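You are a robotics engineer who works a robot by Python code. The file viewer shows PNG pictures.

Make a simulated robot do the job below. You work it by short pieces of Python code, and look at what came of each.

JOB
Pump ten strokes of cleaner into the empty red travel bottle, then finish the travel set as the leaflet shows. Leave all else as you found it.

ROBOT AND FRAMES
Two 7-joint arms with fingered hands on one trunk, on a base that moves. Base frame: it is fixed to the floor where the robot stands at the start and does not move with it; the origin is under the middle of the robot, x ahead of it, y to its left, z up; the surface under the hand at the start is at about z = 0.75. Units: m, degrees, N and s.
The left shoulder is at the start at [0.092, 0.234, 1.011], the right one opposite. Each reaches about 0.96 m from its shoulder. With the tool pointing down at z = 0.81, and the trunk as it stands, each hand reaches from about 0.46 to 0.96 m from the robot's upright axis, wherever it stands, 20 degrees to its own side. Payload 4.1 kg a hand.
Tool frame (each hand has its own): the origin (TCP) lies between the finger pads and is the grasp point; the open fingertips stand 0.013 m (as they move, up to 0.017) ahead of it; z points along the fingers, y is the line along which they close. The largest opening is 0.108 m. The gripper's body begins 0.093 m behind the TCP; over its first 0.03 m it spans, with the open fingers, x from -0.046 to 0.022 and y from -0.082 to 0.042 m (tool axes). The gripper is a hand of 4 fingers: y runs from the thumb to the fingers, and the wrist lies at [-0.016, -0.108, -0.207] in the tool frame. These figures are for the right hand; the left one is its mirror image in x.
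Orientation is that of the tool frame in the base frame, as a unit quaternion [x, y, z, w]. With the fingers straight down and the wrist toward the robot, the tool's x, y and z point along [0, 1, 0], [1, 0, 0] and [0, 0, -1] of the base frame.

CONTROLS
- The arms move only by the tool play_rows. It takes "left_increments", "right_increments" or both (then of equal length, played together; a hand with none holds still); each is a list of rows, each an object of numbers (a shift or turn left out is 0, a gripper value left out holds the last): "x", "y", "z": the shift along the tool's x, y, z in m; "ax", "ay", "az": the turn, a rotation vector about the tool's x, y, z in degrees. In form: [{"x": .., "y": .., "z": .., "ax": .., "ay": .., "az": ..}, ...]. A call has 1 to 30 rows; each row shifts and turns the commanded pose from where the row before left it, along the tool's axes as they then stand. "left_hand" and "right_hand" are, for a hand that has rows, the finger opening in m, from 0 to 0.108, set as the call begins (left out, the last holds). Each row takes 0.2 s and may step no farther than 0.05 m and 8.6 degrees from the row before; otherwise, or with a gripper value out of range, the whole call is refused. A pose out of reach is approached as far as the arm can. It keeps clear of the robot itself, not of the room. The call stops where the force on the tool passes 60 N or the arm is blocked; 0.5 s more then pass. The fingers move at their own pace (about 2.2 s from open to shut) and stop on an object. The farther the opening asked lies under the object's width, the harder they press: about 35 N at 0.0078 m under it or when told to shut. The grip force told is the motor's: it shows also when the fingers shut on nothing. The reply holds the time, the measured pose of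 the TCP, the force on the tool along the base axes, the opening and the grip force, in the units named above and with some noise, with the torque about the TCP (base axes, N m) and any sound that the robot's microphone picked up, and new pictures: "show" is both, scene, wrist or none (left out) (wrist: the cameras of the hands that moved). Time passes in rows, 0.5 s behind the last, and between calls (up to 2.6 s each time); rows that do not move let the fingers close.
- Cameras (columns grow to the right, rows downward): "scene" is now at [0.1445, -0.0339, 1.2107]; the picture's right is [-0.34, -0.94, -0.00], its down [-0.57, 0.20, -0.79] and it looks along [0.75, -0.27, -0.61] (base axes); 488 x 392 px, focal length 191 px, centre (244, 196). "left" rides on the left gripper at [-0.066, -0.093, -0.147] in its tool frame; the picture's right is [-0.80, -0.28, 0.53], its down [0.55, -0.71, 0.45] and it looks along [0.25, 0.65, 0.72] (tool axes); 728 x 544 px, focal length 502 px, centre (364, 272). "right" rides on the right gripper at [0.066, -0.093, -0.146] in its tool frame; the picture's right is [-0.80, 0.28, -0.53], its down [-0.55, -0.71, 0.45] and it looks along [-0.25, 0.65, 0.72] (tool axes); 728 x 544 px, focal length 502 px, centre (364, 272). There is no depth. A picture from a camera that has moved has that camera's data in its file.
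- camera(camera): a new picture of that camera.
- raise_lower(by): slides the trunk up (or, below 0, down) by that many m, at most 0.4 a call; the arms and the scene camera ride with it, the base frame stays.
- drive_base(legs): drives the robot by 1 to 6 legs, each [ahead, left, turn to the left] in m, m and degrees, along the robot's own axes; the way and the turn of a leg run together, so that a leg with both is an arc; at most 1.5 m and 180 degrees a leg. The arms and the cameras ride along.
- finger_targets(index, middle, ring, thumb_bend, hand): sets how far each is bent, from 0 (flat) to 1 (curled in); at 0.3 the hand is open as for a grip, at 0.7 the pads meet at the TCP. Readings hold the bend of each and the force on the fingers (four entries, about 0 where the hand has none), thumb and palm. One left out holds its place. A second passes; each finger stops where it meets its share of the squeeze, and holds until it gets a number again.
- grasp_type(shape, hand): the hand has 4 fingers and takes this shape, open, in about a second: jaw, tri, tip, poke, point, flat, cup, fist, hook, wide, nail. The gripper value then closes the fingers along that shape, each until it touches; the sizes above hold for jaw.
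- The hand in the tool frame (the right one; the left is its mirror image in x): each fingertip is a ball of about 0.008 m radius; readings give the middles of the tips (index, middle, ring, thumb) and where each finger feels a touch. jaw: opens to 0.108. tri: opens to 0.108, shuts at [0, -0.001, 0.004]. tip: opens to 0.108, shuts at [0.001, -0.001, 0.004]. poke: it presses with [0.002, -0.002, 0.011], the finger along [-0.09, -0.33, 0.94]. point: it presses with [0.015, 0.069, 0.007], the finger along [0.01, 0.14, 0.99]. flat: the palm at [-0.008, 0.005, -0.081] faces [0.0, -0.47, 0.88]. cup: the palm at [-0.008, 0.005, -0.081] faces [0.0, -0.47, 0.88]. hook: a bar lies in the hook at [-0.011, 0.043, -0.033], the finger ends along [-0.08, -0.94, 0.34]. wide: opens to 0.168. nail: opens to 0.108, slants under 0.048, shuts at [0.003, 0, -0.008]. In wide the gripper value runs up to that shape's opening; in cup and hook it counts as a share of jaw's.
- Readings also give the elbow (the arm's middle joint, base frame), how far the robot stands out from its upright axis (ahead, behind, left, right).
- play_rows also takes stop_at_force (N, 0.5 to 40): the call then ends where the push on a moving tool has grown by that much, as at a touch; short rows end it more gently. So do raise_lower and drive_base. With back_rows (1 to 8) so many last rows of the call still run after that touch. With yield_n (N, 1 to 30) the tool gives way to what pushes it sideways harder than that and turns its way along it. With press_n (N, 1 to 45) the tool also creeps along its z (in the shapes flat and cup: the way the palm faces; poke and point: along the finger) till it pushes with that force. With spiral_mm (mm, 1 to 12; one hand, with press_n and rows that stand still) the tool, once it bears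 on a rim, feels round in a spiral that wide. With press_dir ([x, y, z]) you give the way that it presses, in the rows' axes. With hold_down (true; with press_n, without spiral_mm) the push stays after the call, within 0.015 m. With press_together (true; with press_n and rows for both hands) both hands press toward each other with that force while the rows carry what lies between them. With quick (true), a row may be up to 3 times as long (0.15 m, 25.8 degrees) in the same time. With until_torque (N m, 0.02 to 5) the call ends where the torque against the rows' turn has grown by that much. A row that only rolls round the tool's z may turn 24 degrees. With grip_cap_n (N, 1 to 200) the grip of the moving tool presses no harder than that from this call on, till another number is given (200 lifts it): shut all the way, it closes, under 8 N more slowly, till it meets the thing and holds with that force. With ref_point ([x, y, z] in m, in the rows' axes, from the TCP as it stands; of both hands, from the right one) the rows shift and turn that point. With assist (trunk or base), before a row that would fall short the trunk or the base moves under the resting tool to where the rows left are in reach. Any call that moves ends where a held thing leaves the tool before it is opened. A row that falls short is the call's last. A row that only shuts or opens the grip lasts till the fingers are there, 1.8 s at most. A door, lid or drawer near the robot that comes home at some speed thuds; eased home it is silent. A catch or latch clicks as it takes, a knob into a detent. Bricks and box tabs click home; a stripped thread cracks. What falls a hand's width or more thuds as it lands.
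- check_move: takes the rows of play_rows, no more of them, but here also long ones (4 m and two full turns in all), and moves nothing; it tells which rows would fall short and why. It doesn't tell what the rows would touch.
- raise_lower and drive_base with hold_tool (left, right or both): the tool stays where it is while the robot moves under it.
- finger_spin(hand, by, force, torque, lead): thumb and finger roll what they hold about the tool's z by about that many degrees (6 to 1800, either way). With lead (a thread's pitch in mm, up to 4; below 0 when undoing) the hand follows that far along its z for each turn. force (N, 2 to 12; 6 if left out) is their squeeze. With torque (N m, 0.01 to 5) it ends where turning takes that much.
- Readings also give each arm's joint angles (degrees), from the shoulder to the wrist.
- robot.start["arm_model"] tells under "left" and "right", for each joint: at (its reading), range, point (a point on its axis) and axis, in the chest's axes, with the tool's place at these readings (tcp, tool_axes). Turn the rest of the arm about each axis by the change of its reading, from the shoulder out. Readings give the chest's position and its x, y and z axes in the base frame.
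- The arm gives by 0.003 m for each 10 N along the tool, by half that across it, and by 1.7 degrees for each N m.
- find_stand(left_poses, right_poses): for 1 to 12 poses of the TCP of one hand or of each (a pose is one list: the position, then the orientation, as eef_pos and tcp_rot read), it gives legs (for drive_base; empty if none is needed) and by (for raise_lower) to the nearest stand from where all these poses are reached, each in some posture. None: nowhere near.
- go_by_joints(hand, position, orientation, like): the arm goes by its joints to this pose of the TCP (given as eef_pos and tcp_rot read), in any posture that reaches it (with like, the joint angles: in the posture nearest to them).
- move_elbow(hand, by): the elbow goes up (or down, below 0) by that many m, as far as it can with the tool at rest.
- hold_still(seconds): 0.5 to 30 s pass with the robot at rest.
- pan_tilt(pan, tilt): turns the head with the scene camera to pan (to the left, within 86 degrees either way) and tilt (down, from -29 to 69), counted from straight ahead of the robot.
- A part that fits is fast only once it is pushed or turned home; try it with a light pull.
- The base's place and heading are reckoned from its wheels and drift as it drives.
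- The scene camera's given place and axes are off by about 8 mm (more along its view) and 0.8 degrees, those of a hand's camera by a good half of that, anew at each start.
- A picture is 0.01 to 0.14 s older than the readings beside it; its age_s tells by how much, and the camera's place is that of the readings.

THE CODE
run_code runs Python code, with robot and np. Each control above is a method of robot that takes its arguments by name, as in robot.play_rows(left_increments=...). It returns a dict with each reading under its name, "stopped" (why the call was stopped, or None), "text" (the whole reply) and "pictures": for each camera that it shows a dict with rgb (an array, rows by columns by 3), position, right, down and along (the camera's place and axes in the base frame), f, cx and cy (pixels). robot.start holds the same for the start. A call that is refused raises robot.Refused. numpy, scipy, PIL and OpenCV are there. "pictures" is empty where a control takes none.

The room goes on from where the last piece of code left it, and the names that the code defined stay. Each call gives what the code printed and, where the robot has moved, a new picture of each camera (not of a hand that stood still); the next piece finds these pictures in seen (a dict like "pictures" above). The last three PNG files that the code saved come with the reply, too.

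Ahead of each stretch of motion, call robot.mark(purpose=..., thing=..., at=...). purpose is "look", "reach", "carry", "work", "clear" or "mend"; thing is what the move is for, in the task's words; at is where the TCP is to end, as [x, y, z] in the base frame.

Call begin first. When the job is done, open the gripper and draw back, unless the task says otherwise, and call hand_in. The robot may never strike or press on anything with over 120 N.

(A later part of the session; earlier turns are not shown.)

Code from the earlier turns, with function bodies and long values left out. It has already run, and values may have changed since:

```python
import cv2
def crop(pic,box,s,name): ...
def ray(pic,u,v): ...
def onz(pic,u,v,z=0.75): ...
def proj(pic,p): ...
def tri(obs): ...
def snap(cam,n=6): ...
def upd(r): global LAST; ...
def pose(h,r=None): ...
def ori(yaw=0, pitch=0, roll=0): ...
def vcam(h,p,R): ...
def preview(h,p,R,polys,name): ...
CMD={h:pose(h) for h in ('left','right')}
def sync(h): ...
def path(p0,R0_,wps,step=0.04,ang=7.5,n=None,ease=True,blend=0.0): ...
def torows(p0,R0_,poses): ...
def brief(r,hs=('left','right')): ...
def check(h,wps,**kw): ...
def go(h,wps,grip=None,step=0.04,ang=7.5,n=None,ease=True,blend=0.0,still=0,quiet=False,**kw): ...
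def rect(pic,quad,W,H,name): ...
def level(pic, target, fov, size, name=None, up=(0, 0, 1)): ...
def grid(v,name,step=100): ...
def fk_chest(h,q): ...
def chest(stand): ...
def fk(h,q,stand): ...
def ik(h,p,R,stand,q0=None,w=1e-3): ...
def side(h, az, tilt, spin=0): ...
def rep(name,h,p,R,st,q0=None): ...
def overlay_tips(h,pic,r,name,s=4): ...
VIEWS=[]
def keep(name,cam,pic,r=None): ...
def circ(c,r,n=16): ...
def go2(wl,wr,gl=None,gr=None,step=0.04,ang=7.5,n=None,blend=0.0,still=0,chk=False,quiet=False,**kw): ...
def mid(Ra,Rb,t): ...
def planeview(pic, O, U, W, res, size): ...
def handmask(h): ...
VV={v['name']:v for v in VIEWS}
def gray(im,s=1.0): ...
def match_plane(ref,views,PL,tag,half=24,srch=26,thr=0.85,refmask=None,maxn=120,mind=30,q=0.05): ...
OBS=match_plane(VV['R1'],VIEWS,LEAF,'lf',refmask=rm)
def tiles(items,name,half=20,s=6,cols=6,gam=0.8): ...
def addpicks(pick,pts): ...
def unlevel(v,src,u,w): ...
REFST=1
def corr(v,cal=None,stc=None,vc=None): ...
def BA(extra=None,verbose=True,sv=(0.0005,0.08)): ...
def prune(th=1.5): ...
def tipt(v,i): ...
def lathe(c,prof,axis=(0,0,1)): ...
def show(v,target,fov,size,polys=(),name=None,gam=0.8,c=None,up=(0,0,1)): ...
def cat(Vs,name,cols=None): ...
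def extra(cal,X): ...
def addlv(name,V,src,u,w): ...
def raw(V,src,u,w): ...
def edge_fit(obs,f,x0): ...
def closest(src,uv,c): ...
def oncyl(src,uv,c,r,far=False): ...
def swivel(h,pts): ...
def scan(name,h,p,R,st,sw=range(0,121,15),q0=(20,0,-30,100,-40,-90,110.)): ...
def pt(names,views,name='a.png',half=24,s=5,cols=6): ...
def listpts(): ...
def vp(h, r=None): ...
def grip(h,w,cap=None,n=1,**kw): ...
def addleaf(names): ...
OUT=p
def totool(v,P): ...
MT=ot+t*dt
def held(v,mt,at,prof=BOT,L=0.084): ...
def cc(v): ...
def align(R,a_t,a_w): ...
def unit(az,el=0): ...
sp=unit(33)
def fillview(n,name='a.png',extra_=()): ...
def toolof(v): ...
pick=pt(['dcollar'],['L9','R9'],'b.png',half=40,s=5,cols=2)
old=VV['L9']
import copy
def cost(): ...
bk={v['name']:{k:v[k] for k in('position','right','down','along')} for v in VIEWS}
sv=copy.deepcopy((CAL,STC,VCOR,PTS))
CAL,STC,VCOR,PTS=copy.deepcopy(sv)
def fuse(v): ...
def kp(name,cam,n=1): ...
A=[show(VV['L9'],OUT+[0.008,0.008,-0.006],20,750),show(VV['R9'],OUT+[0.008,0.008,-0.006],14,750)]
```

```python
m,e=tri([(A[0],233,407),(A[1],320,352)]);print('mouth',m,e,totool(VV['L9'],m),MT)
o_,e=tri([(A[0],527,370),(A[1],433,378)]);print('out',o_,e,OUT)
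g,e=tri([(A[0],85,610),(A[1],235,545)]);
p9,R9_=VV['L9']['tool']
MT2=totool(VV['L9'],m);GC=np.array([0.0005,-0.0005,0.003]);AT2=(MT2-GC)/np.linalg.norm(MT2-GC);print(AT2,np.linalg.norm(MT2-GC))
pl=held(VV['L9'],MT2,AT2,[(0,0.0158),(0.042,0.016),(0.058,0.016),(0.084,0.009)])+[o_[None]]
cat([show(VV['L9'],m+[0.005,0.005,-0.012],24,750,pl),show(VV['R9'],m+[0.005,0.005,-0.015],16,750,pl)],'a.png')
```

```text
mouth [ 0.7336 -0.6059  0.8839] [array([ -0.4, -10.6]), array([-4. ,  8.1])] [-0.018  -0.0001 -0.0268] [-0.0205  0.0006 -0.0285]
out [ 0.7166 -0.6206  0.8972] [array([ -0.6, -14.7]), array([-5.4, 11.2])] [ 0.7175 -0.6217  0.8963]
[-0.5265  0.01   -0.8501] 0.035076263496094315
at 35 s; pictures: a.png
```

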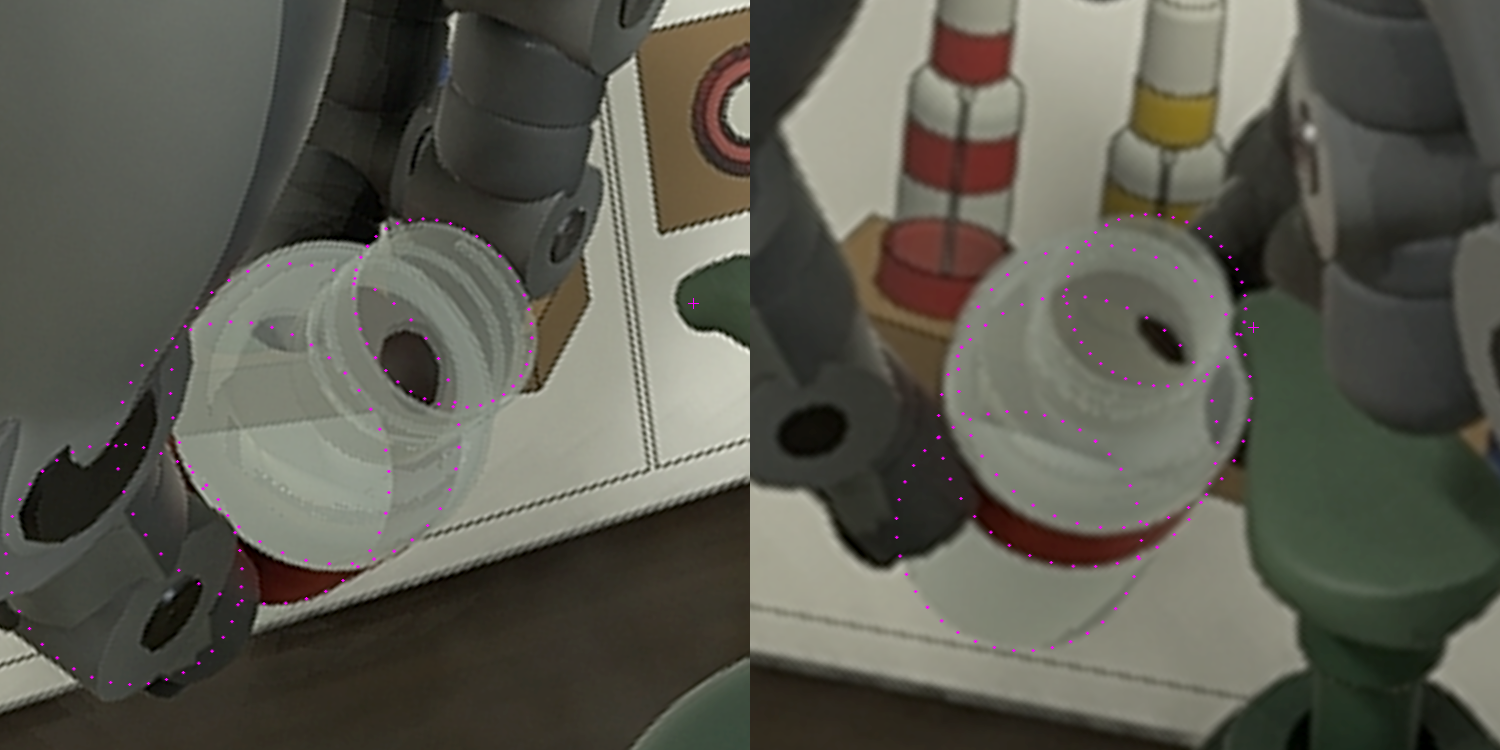

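```python
MT=MT2+R9_.inv().apply([-0.0005,0.0008,0.0003]);AT=(MT-GC)/np.linalg.norm(MT-GC);OUT=np.array([0.7168,-0.6208,0.8968]);HEAD=np.array([0.6876,-0.6396,0.907])
mouth=p9+R9_.apply(MT);dl=OUT+0.001*sp+[0,0,-0.006]-mouth
pr,Rr=VV['R9']['tool'];tipc=pr+Rr.apply([0.0034,0.001,0.0032]);dr=HEAD+[0,0,0.011]-tipc;print(dl,dr,tipc)
robot.mark(purpose='reach',thing='pump head, with the red bottle under the spout',at=(CMD['right'][0]+dr).tolist())
r=go2([(CMD['left'][0]+dl,None)],[(CMD['right'][0]+dr,None)],n=4,still=1)
kp('L10','left');kp('R10','right')
def fillview(n,name='a.png',extra_=(),dz=0):
    pl=held(VV['L'+n],MT,AT,[(0.084,0.009)])+[OUT[None]+[0,0,dz],HEAD[None]+[0,0,dz]]+list(extra_)
    A=[show(VV['L'+n],OUT+[-0.005,-0.005,-0.005+dz],34,750,pl),show(VV['R'+n],OUT+[-0.005,-0.005,-0.005+dz],24,750,pl)];cat(A,name);return A
A=fillview('10')
```

```text
[-0.0155 -0.0151  0.0066] [ 0.0024  0.0014 -0.0089] [ 0.6852 -0.641   0.9269]
left p [ 0.7312 -0.6091  0.8637] z [ 0.071 -0.048 -0.996] y [ 0.726 -0.682  0.084] F [-0.1, 0.4, -0.5] T [0.02, 0.01, -0.01] w 0.0252 g 9.9 ff [5.1, 4.0, 0.2, 0.0, 9.3, 0.0] J [82.9, 1.4, -75.4, 56.2, 55.7, -47.7, 37.8]
right p [ 0.688  -0.6433  0.9203] z [ 0.265  0.191 -0.945] y [0.777 0.539 0.326] F [-0.5, 0.0, 0.4] T [0.05, -0.01, 0.01] w 0.0 g 0.1 ff [0.1, 0.0, 0.0, 0.0, 0.0, 0.0] J [32.1, 60.3, -24.3, 111.6, 63.9, -50.5, 8.6]
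   left_touch : [[-0.0063, 0.0132, 0.0037], [0.0079, 0.0137, 0.0047], None, [0.001, -0.0157, 0.0033]]
   left joints allow a turn about the tool's z of : [20.0, -50.0]
   right joints allow a turn about the tool's z of : [80.0, -180.0]
   left err mm [ 1.  -0.5 -2. ] deg [0.36 0.01 0.11]
   right err mm [-1.1  0.3 -2.3] deg [ 0.3   0.16 -0.15]
at 36 s; pictures: scene, right, left, a.png
```

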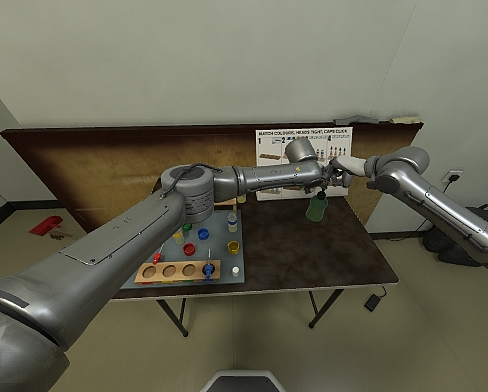

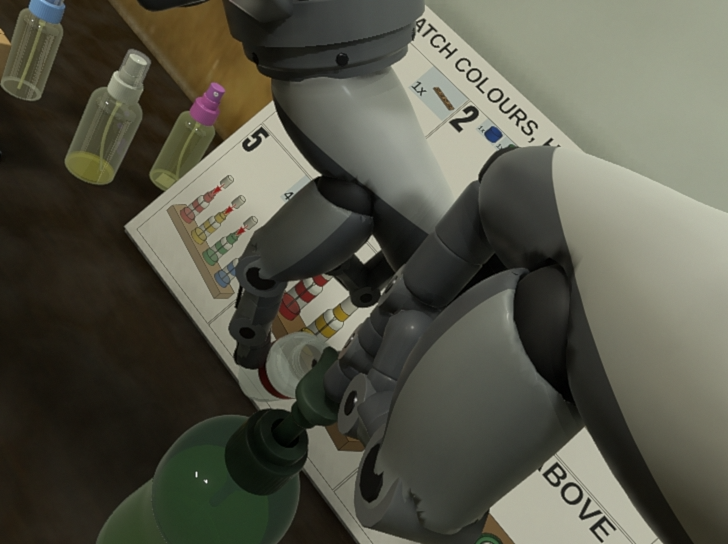

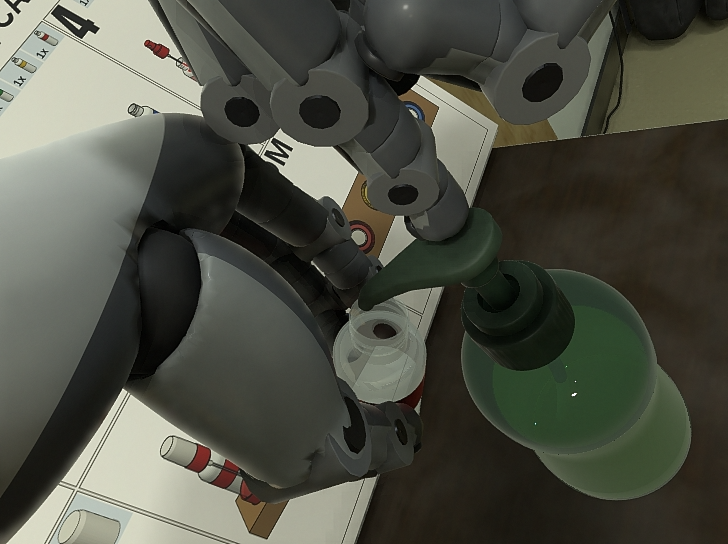

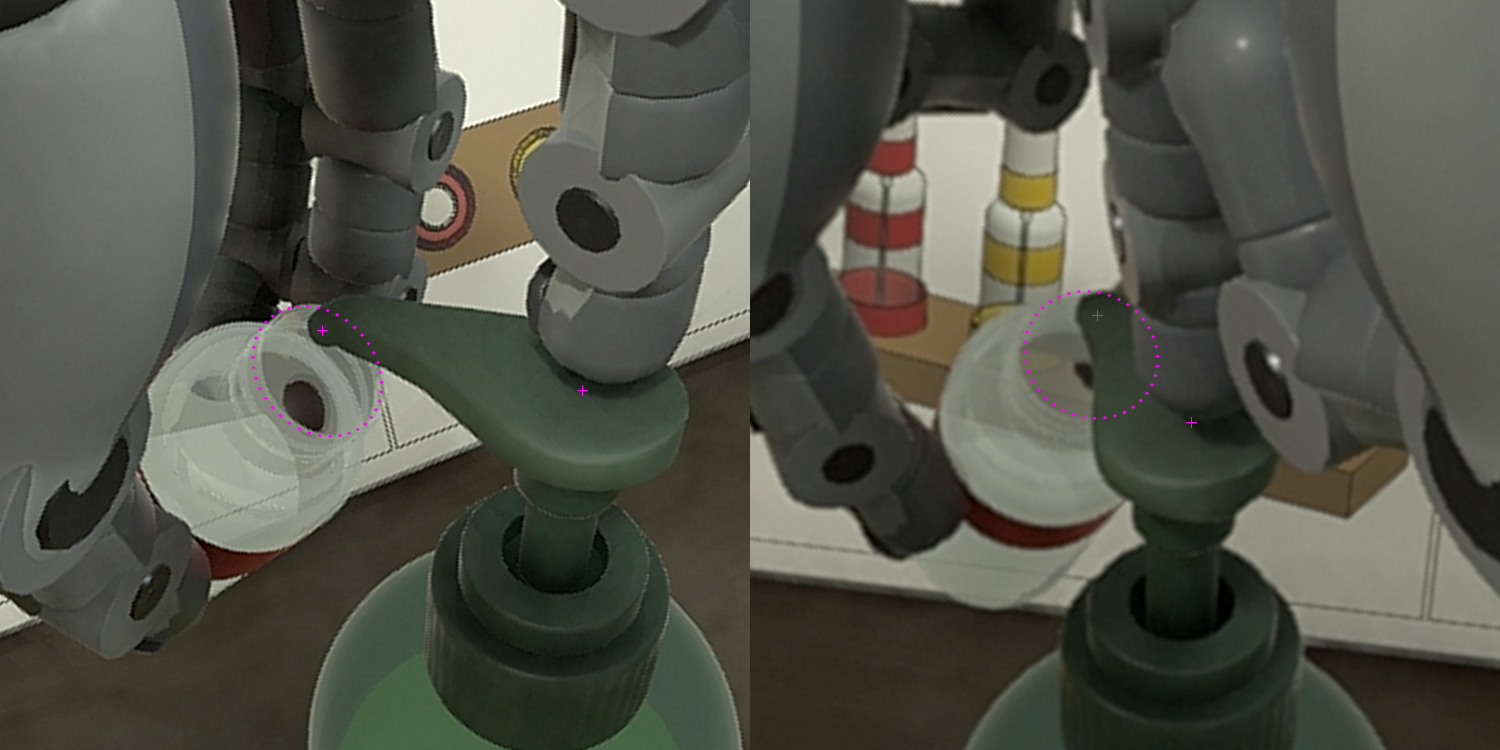

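```python
TOPL=CMD['left'][0].copy();TOPR=CMD['right'][0].copy()
robot.mark(purpose='work',thing='pump head of the cleaner dispenser, stroke 1',at=(TOPR-[0,0,0.025]).tolist())
r=go2([(TOPL-[0,0,0.005],None)],[(TOPR-[0,0,0.010],None)],n=3,still=2)
print(r['right_fingertips'][0],r['right_bend'])
kp('L11','left');kp('R11','right');A=fillview('11',dz=-0.005)
```

```text
left p [ 0.7305 -0.6078  0.8607] z [ 0.071 -0.048 -0.996] y [ 0.727 -0.681  0.084] F [0.6, 0.1, -0.2] T [0.03, -0.02, 0.02] w 0.025 g 10.0 ff [5.2, 4.1, 0.1, 0.1, 8.8, 0.0] J [82.6, 1.1, -75.6, 55.6, 55.6, -47.3, 37.5]
right p [ 0.6875 -0.6432  0.9159] z [ 0.271  0.194 -0.943] y [0.775 0.536 0.333] F [-1.0, -0.4, 9.8] T [0.04, -0.01, 0.03] w 0.0 g 0.2 ff [8.8, 0.0, 0.1, 0.0, 0.1, 0.0] J [31.5, 59.9, -24.4, 111.3, 63.5, -49.6, 8.2]
   left_mean force : [0.17, 0.07, -0.52]
   left_touch : [[-0.0067, 0.0132, 0.0031], [0.0074, 0.0142, 0.0054], None, [0.0012, -0.0161, 0.0028]]
   right_mean force : [-0.96, -0.57, 8.66]
   right_touch : [[0.0045, 0.0034, 0.012], None, None, None]
   left joints allow a turn about the tool's z of : [20.0, -50.0]
   right joints allow a turn about the tool's z of : [60.0, -180.0]
   left err mm [0.3 0.8 0. ] deg [0.36 0.01 0.22]
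   right err mm [-1.6  0.4  3.3] deg [ 0.52 -0.21 -0.21]
[0.0019, 0.0004, 0.0031] [0.71, 0.93, 0.95, 1.0]
at 38 s; pictures: scene, right, left, a.png
```

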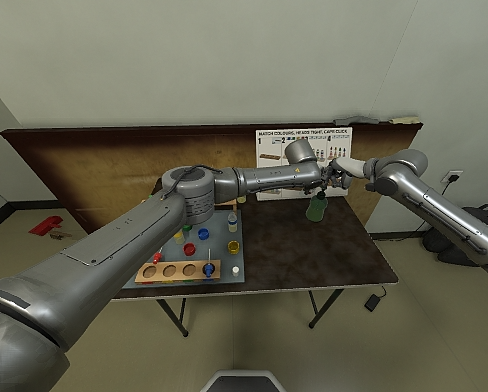

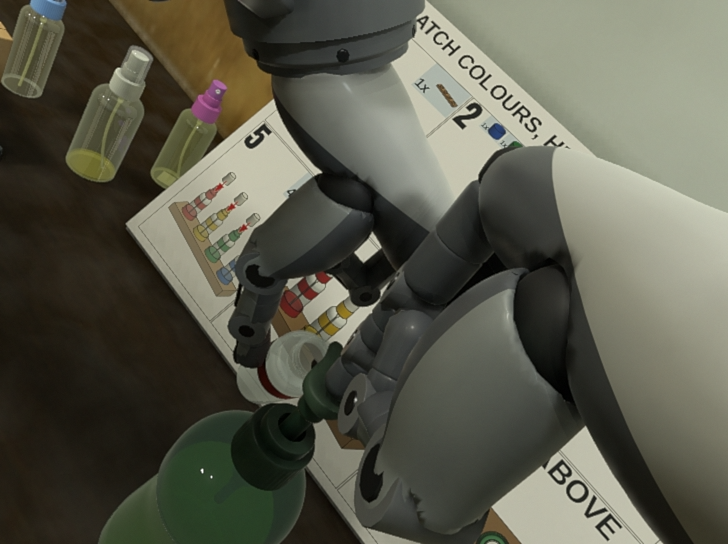

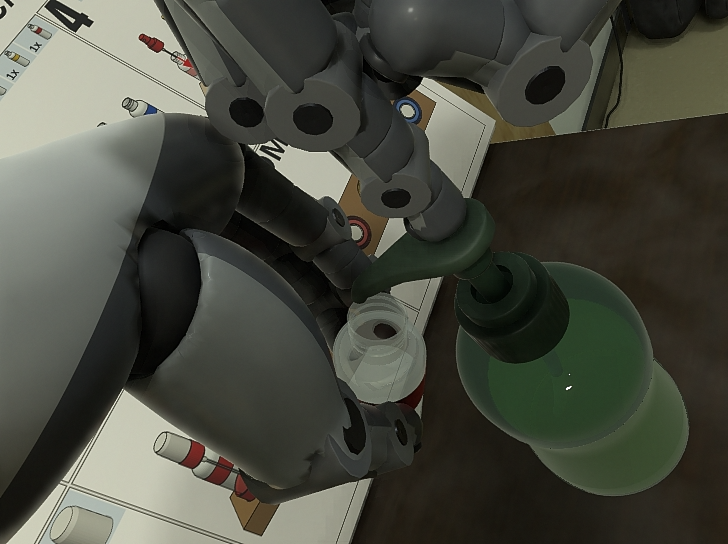

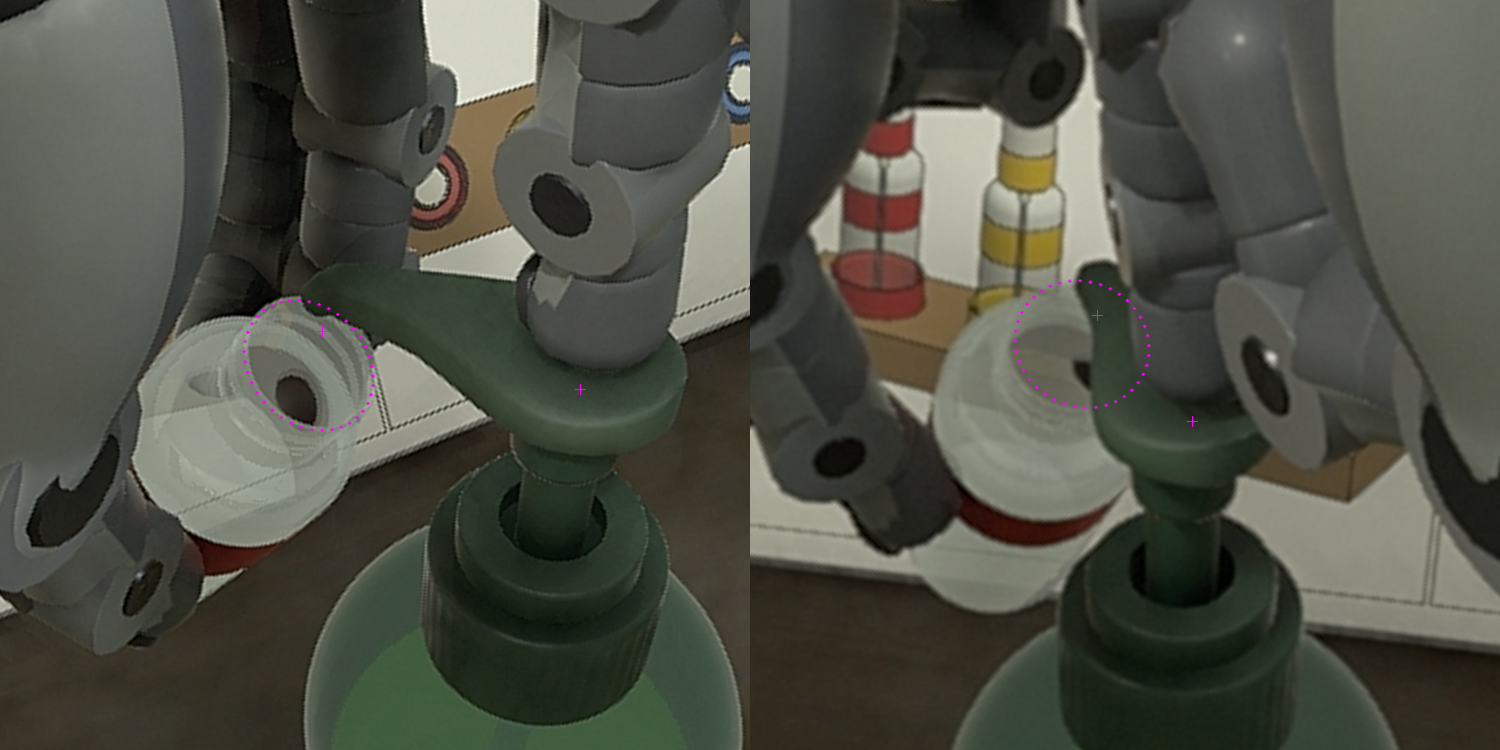

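```python
r=go2([(TOPL+[0.0006,-0.0013,-0.006],None)],[(TOPR+[0.0005,0,-0.017],None)],n=3,still=2)
print(r['right_fingertips'][0],r['right_bend'])
kp('L12','left');kp('R12','right');A=fillview('12',dz=-0.005)
```

```text
left p [ 0.7296 -0.6101  0.8594] z [ 0.071 -0.048 -0.996] y [ 0.727 -0.681  0.084] F [0.5, -0.5, -0.8] T [0.03, 0.03, -0.02] w 0.0245 g 10.0 ff [5.2, 4.0, 0.1, 0.1, 8.9, 0.0] J [82.6, 0.7, -75.6, 55.1, 55.8, -47.1, 37.3]
right p [ 0.6885 -0.6439  0.9119] z [ 0.27   0.195 -0.943] y [0.774 0.539 0.333] F [-2.6, -0.4, 12.3] T [0.08, 0.0, 0.01] w 0.0 g 0.1 ff [13.0, 0.0, 0.1, 0.0, 0.0, 0.0] J [31.2, 59.7, -24.6, 110.8, 63.4, -49.0, 7.6]
   left_mean force : [-0.05, 0.02, -0.31]
   left_touch : [[-0.0077, 0.0124, 0.0027], [0.0066, 0.0133, 0.0051], None, [0.0016, -0.0158, 0.0032]]
   right_mean force : [-2.61, 0.75, 13.52]
   right_touch : [[0.0048, 0.0038, 0.012], None, None, None]
   left joints allow a turn about the tool's z of : [20.0, -50.0]
   right joints allow a turn about the tool's z of : [50.0, -180.0]
   left err mm [-1.2 -0.2 -0.3] deg [0.36 0.01 0.22]
   right err mm [-1.1 -0.3  6.3] deg [ 0.49 -0.22 -0.06]
[0.0022, 0.0012, 0.0035] [0.71, 0.93, 0.95, 1.0]
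at 41 s; pictures: scene, right, a.png
```

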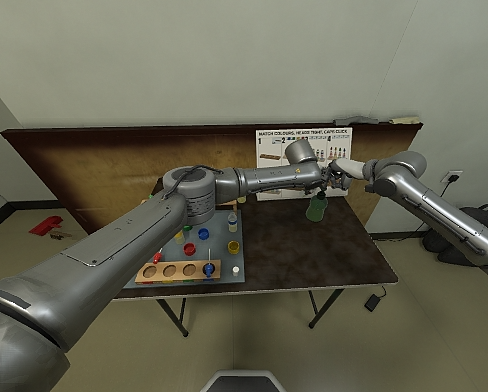

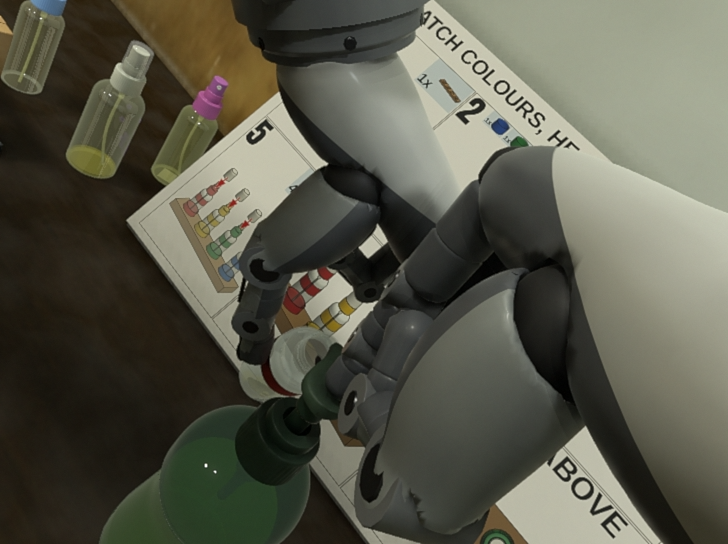

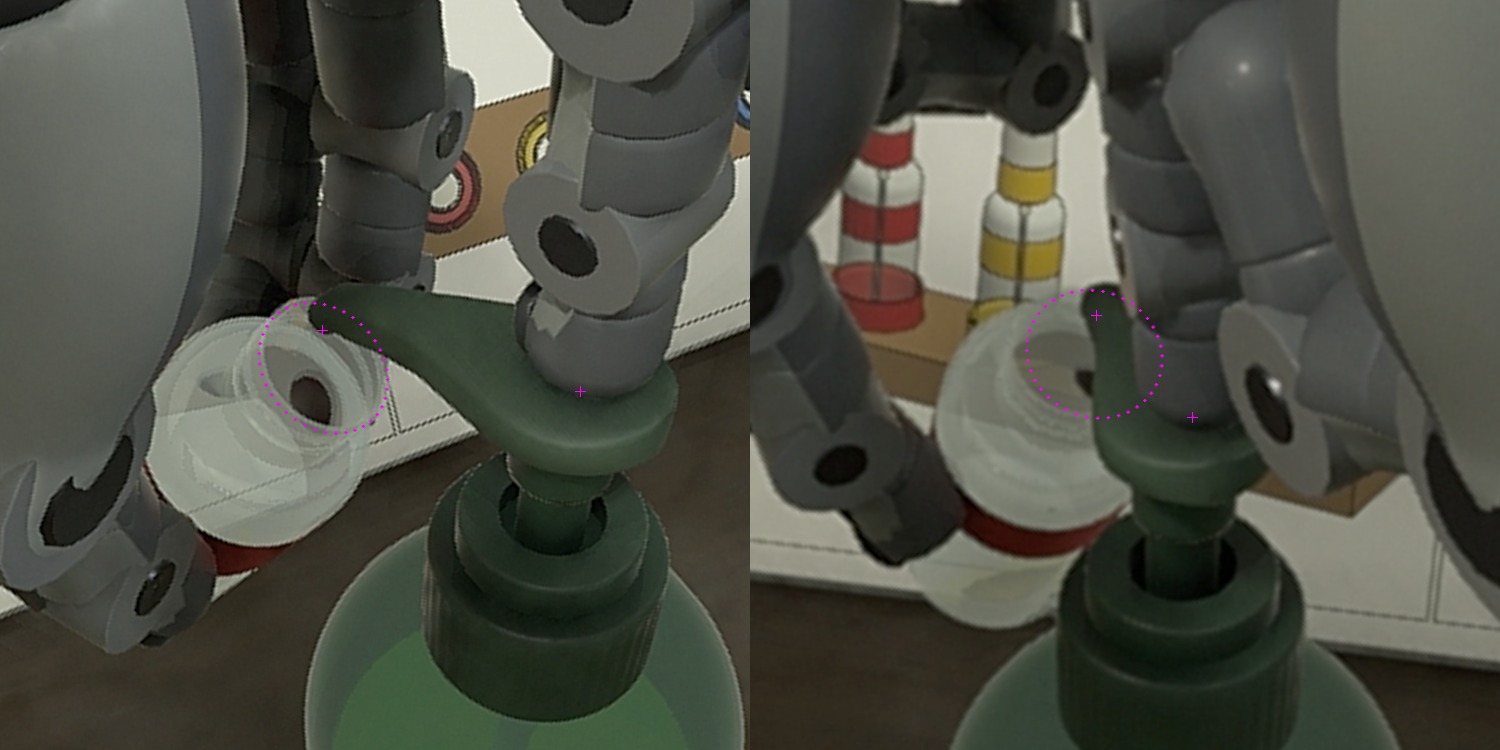

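```python
r=go2([(TOPL+[0.0012,-0.0013,-0.011],None)],[(TOPR+[-0.0013,0.0003,-0.025],None)],n=3,still=2)
print(r['right_fingertips'][0],r['right_bend'])
kp('L13','left');kp('R13','right');A=fillview('13',dz=-0.009)
```

```text
left p [ 0.731  -0.6096  0.8543] z [ 0.071 -0.048 -0.996] y [ 0.727 -0.681  0.084] F [0.1, -0.1, 0.7] T [0.02, -0.02, 0.02] w 0.0253 g 9.8 ff [5.2, 4.2, 0.0, 0.0, 9.0, 0.0] J [82.3, 0.2, -75.7, 54.0, 55.8, -46.5, 36.8]
right p [ 0.6885 -0.644   0.9043] z [ 0.278  0.195 -0.941] y [0.773 0.536 0.339] F [-0.3, -1.4, 16.9] T [0.12, -0.07, -0.02] w 0.0 g 0.1 ff [17.2, 0.0, 0.0, 0.0, 0.0, 0.0] J [30.4, 59.4, -24.7, 110.9, 62.7, -48.4, 7.5]
   left_mean force : [0.17, -0.01, -0.22]
   left_touch : [[-0.0076, 0.0134, 0.0028], [0.0062, 0.0139, 0.0058], None, [0.0007, -0.0159, 0.0028]]
   right_mean force : [-0.7, -1.6, 16.85]
   right_touch : [[0.0042, 0.0042, 0.0117], None, None, None]
   left joints allow a turn about the tool's z of : [20.0, -50.0]
   right joints allow a turn about the tool's z of : [50.0, -180.0]
   left err mm [-0.4  0.3 -0.4] deg [0.36 0.01 0.22]
   right err mm [ 0.7 -0.7  6.7] deg [ 0.56 -0.61 -0.24]
[0.0018, 0.0022, 0.0049] [0.7, 0.93, 0.95, 1.0]
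at 46 s; pictures: scene, right, left, a.png
```

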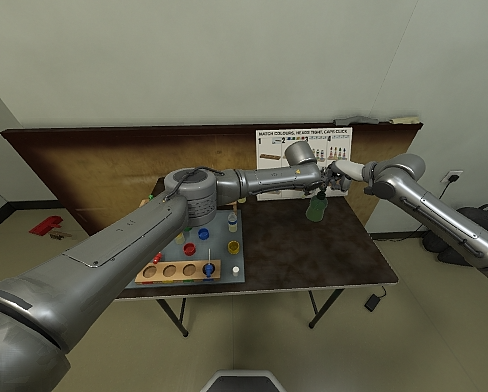

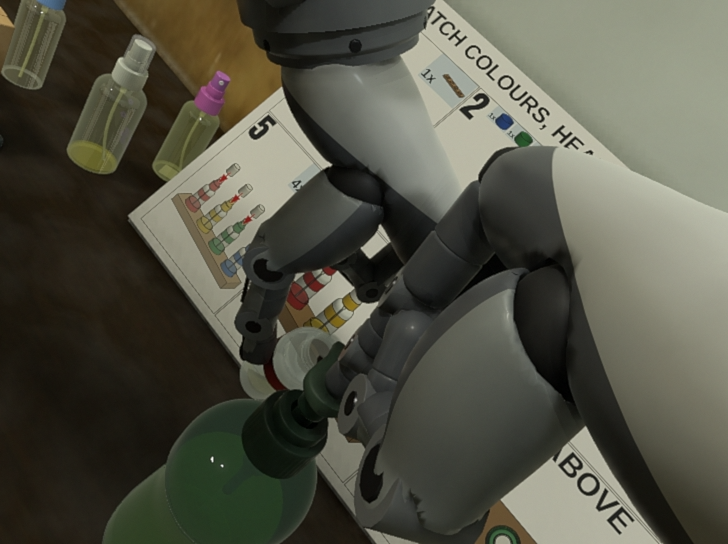

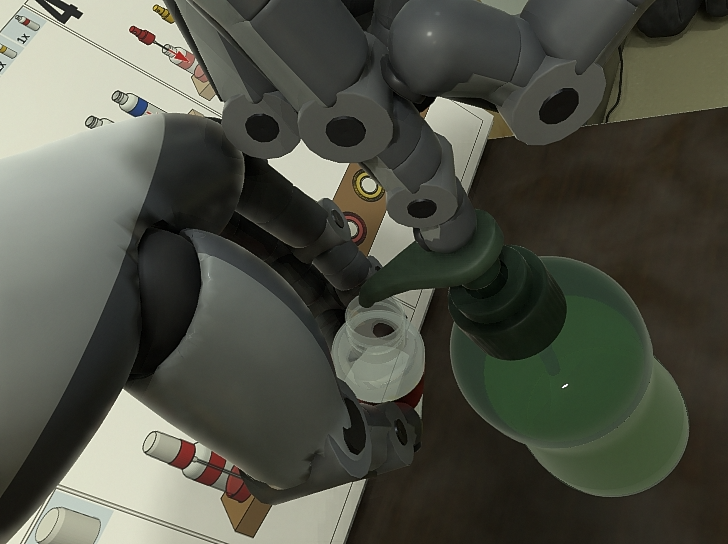

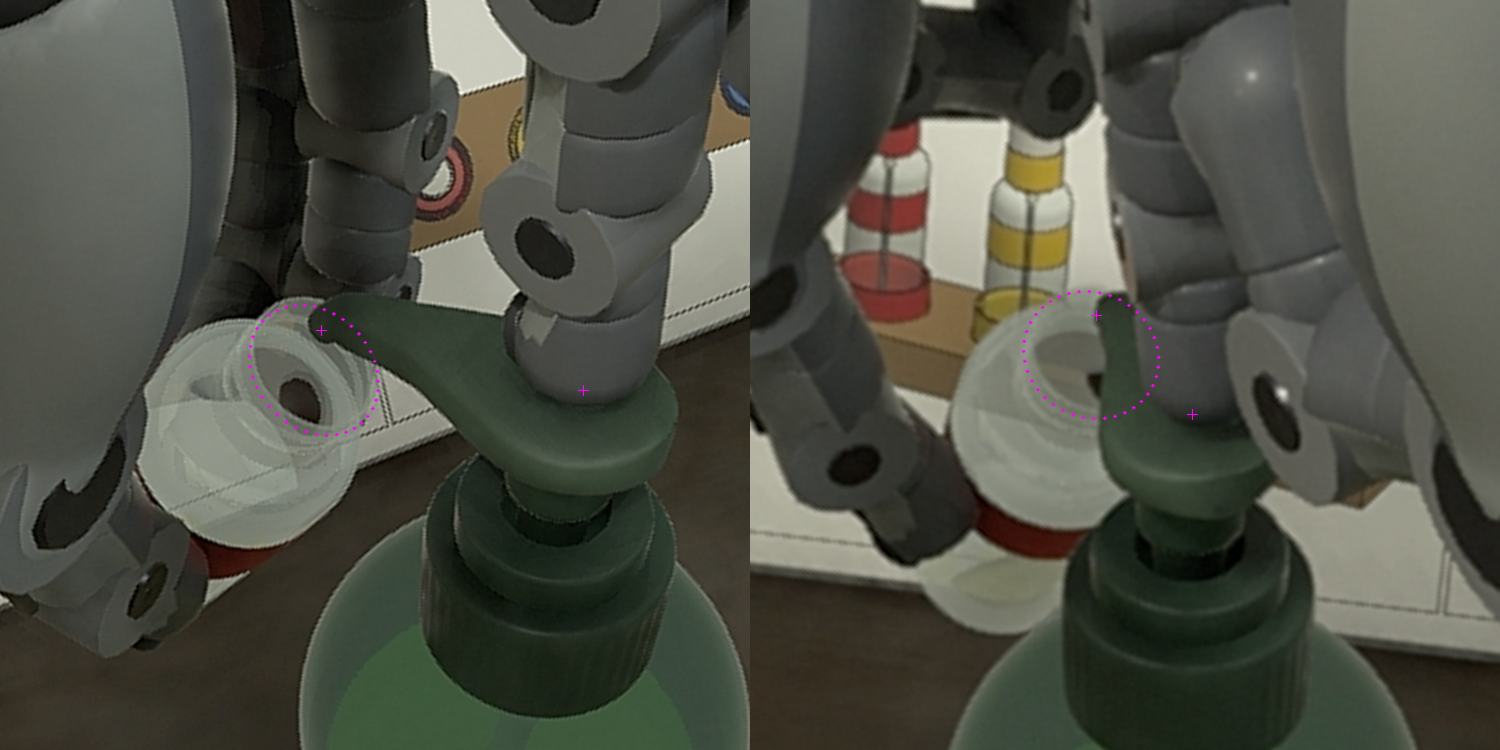

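```python
r=go2([(TOPL+[0.0012,-0.0016,-0.015],None)],[(TOPR+[-0.0016,-0.0002,-0.033],None)],n=3,still=2)
print(r['right_fingertips'][0],r['right_bend'])
kp('L14','left');kp('R14','right');A=fillview('14',dz=-0.013)
```

```text
left p [ 0.7331 -0.6103  0.8496] z [ 0.071 -0.048 -0.996] y [ 0.726 -0.682  0.084] F [0.9, -0.6, -1.0] T [-0.03, -0.04, -0.01] w 0.0258 g 10.2 ff [4.4, 3.8, 0.1, 0.0, 7.8, 0.1] J [82.1, -0.4, -75.8, 52.8, 56.0, -46.0, 36.2]
right p [ 0.6881 -0.643   0.9007] z [ 0.281  0.198 -0.939] y [0.771 0.536 0.343] F [3.5, 0.2, 24.8] T [0.17, -0.09, -0.01] w 0.0 g 0.0 ff [24.4, 0.1, 0.1, 0.1, 0.0, 0.0] J [30.0, 59.1, -24.7, 110.6, 62.3, -47.6, 7.2]
   left_mean force : [0.15, 0.08, -0.05]
   left_touch : [[-0.0077, 0.0133, 0.0038], [0.0074, 0.014, 0.0038], None, [0.0007, -0.0158, 0.0026]]
   right_mean force : [0.86, -0.94, 24.18]
   right_touch : [[0.0047, 0.0046, 0.0103], None, None, None]
   left joints allow a turn about the tool's z of : [20.0, -50.0]
   right joints allow a turn about the tool's z of : [60.0, -180.0]
   left err mm [ 1.7 -0.1 -1.1] deg [0.36 0.01 0.11]
   right err mm [ 0.6  0.8 11.1] deg [ 0.7  -0.83 -0.14]
[0.0017, -0.0007, 0.0041] [0.71, 0.93, 0.95, 1.0]
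at 52 s; pictures: scene, right, left, a.png
```

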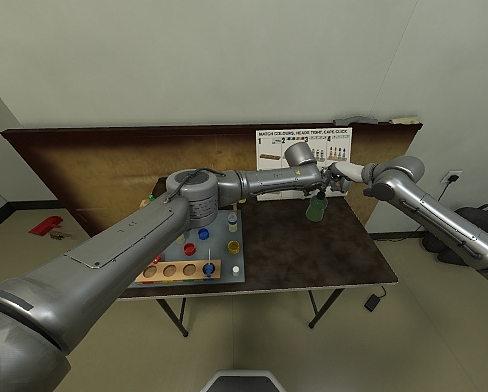

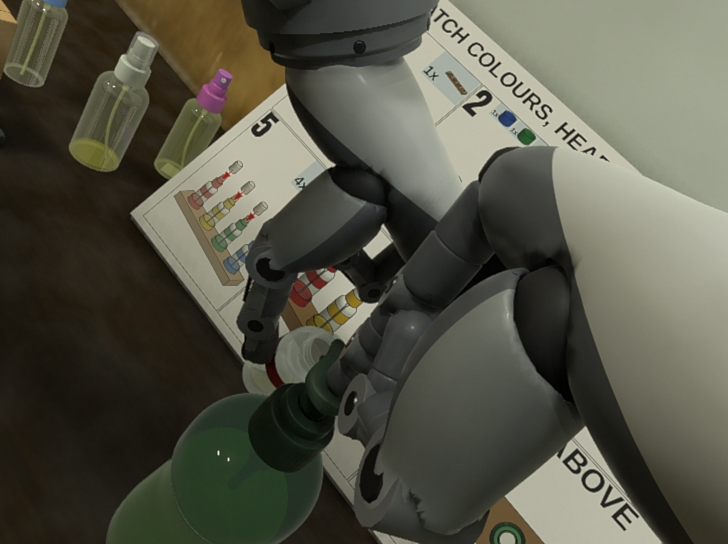

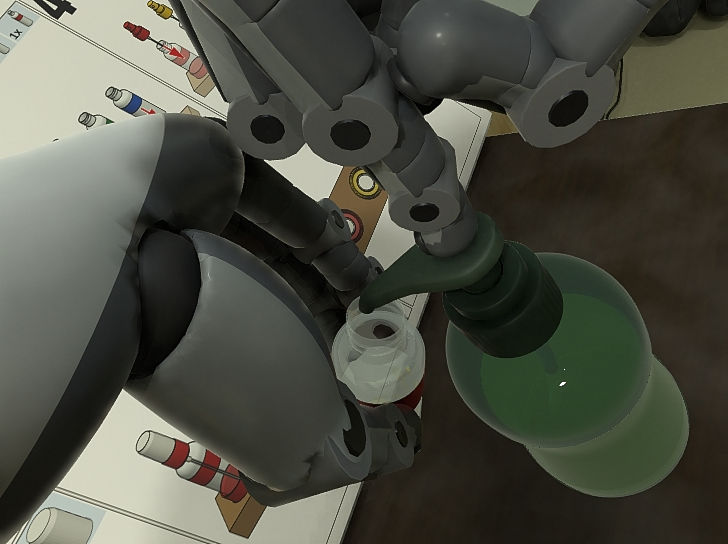

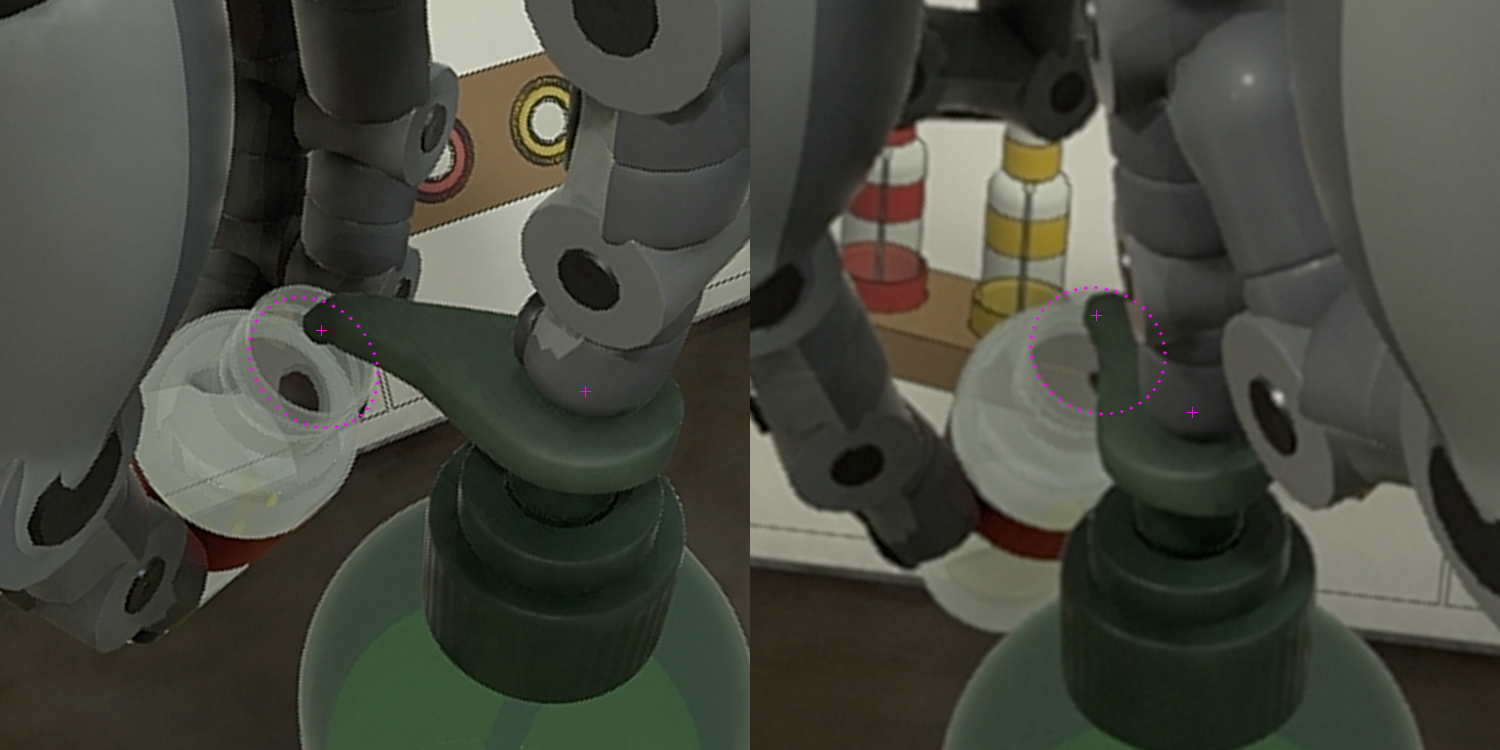

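```python
r=go2([(TOPL+[0.0006,-0.0016,-0.0175],None)],[(TOPR+[-0.0016,-0.0002,-0.037],None)],n=2,still=2)
print(r['right_fingertips'][0],r['right_bend'])
kp('L15','left');kp('R15','right');A=fillview('15',dz=-0.013)
cat([show(VV['R'+n],[0.688,-0.64,0.885],16,500) for n in('10','12','13','14','15')]+[show(VV['L15'],[0.71,-0.62,0.76],50,500)],'b.png',3)
```

```text
left p [ 0.7313 -0.6094  0.8478] z [ 0.072 -0.049 -0.996] y [ 0.727 -0.681  0.086] F [0.3, 1.0, 0.1] T [0.0, -0.01, -0.01] w 0.0264 g 10.5 ff [4.5, 3.9, 0.0, 0.0, 7.8, 0.1] J [82.7, -0.1, -77.4, 52.8, 57.2, -45.1, 36.8]
right p [ 0.687  -0.6445  0.9009] z [ 0.286  0.199 -0.937] y [0.768 0.537 0.349] F [-3.2, -1.6, 29.4] T [0.24, -0.1, 0.02] w 0.0 g 0.2 ff [29.2, 0.0, 0.0, 0.0, 0.0, 0.0] J [29.8, 59.2, -24.6, 110.6, 62.6, -47.5, 7.0]
   left_mean force : [-0.15, 0.35, -0.23]
   left_touch : [[-0.0069, 0.0136, 0.0036], [0.0075, 0.0133, 0.0044], None, [0.001, -0.0157, 0.0032]]
   right_mean force : [-3.31, -1.46, 29.3]
   right_touch : [[0.0041, 0.0064, 0.0116], None, None, None]
   left joints allow a turn about the tool's z of : [20.0, -50.0]
   right joints allow a turn about the tool's z of : [60.0, -180.0]
   left err mm [ 0.5  0.8 -0.4] deg [ 0.25 -0.03  0.22]
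   right err mm [-0.5 -0.7 15.3] deg [ 0.79 -1.16 -0.06]
[0.0016, 0.0033, 0.0036] [0.69, 0.93, 0.95, 1.0]
at 55 s; pictures: scene, a.png, b.png
```

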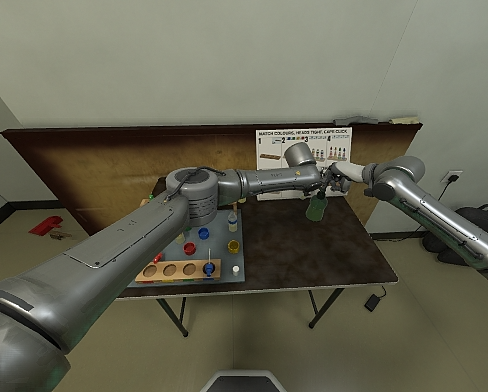

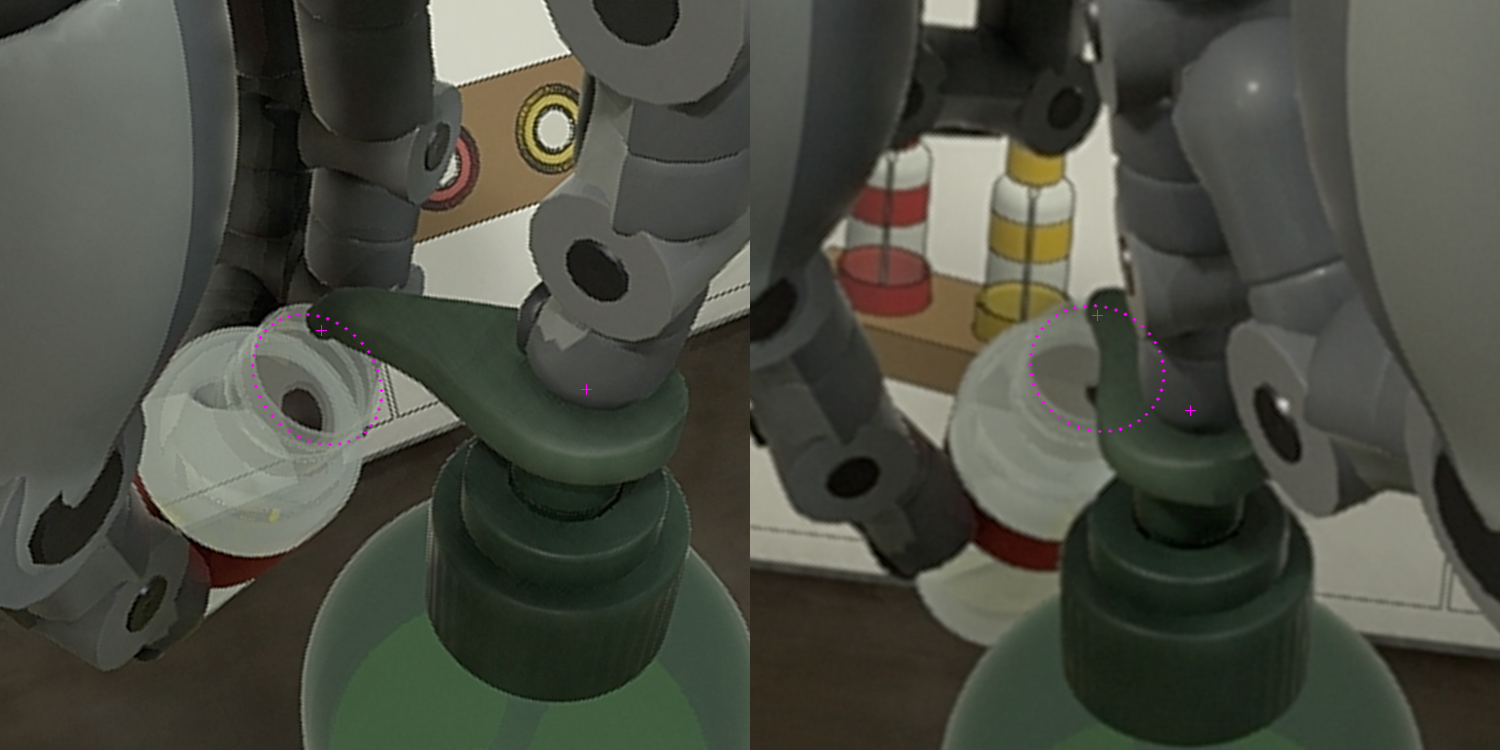

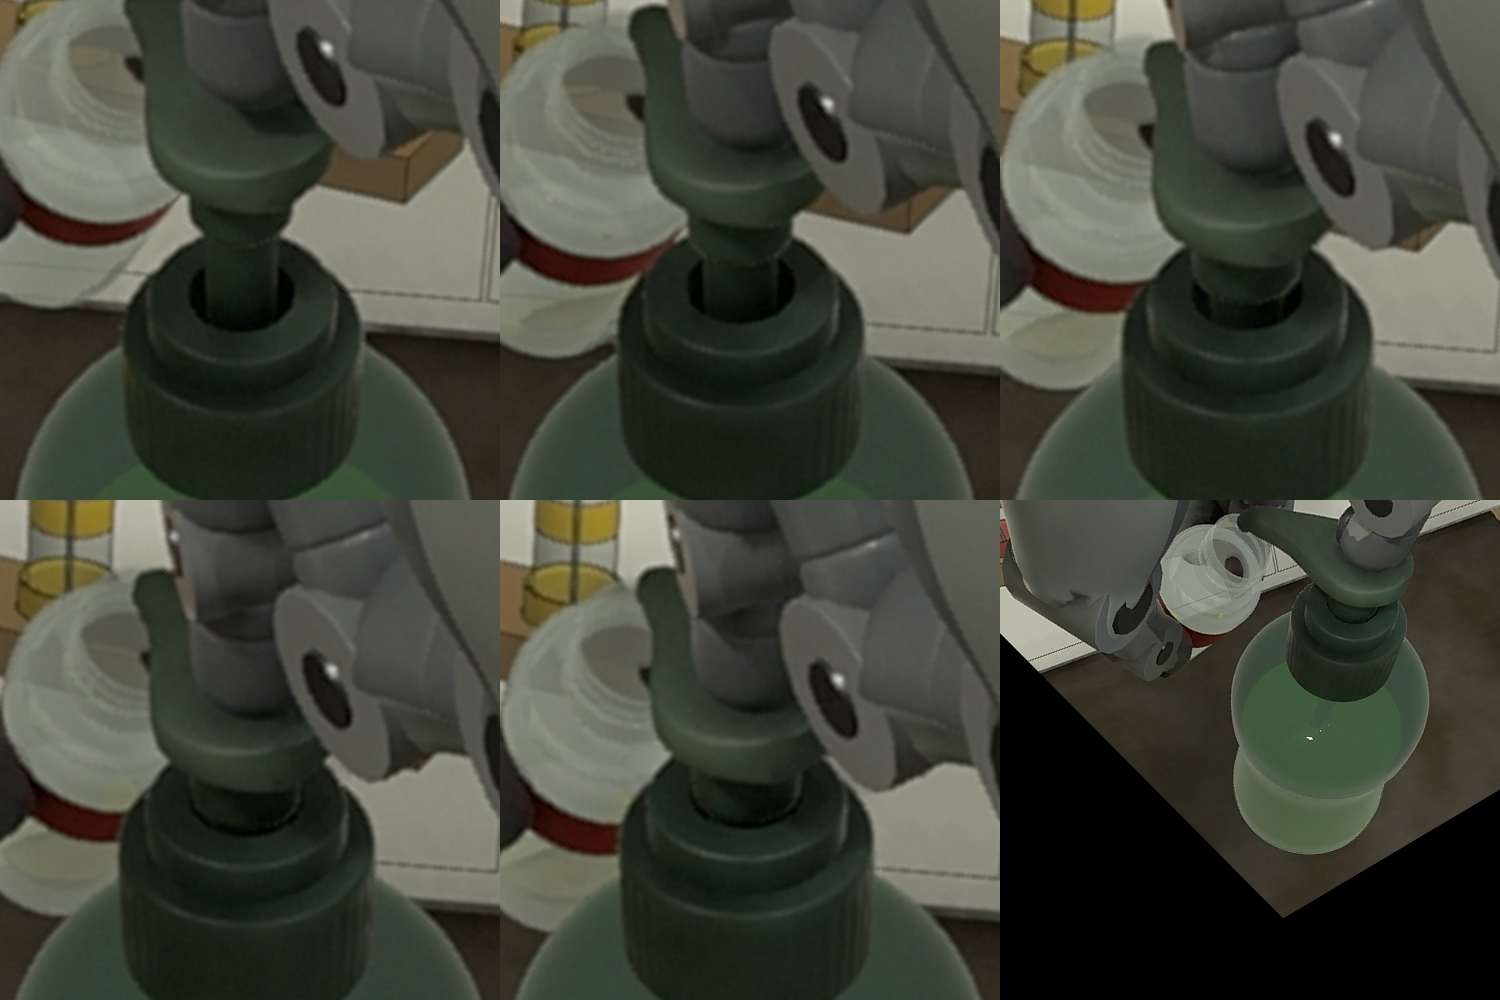

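```python
def both(seq,**kw):
    # seq: list of (left offset, right offset) from the top poses, one row each
    ps={'left':[(TOPL+np.array(a),CMD['left'][1]) for a,b in seq],'right':[(TOPR+np.array(b),CMD['right'][1]) for a,b in seq]}
    r=upd(robot.play_rows(**{h+'_increments':torows(*CMD[h],ps[h]) for h in ps},**kw))
    for h in ps:
        if r.get('stopped'): sync(h)
        else: CMD[h]=ps[h][-1]
    print(r['clock'],r.get('stopped'),'L',r['left_eef_pos'],r['left_ft_force'],r['left_grip_width'],'R',r['right_eef_pos'],r['right_ft_force'],r['right_finger forces'][0],{k:r[k] for k in r if 'sound' in k})
    return r
UP=[([0.0007,-0.0014,-0.0145],[-0.0014,0,-0.025]),([0.0006,-0.0012,-0.009],[-0.0008,0,-0.012]),([0.0003,-0.0008,-0.003],[-0.0003,0,0.0]),([0,-0.0005,-0.0005],[0,0,0.001])]
r=both(UP,show='wrist')
kp('L16','left');kp('R16','right');A=fillview('16')
```

```text
57.0 None L [0.7315, -0.6089, 0.8642] [-0.5, 1.2, -0.4] 0.0252 R [0.6889, -0.6433, 0.9212] [-0.7, -0.4, -0.2] 0.0 {}
at 58 s; pictures: scene, right, left, a.png
```

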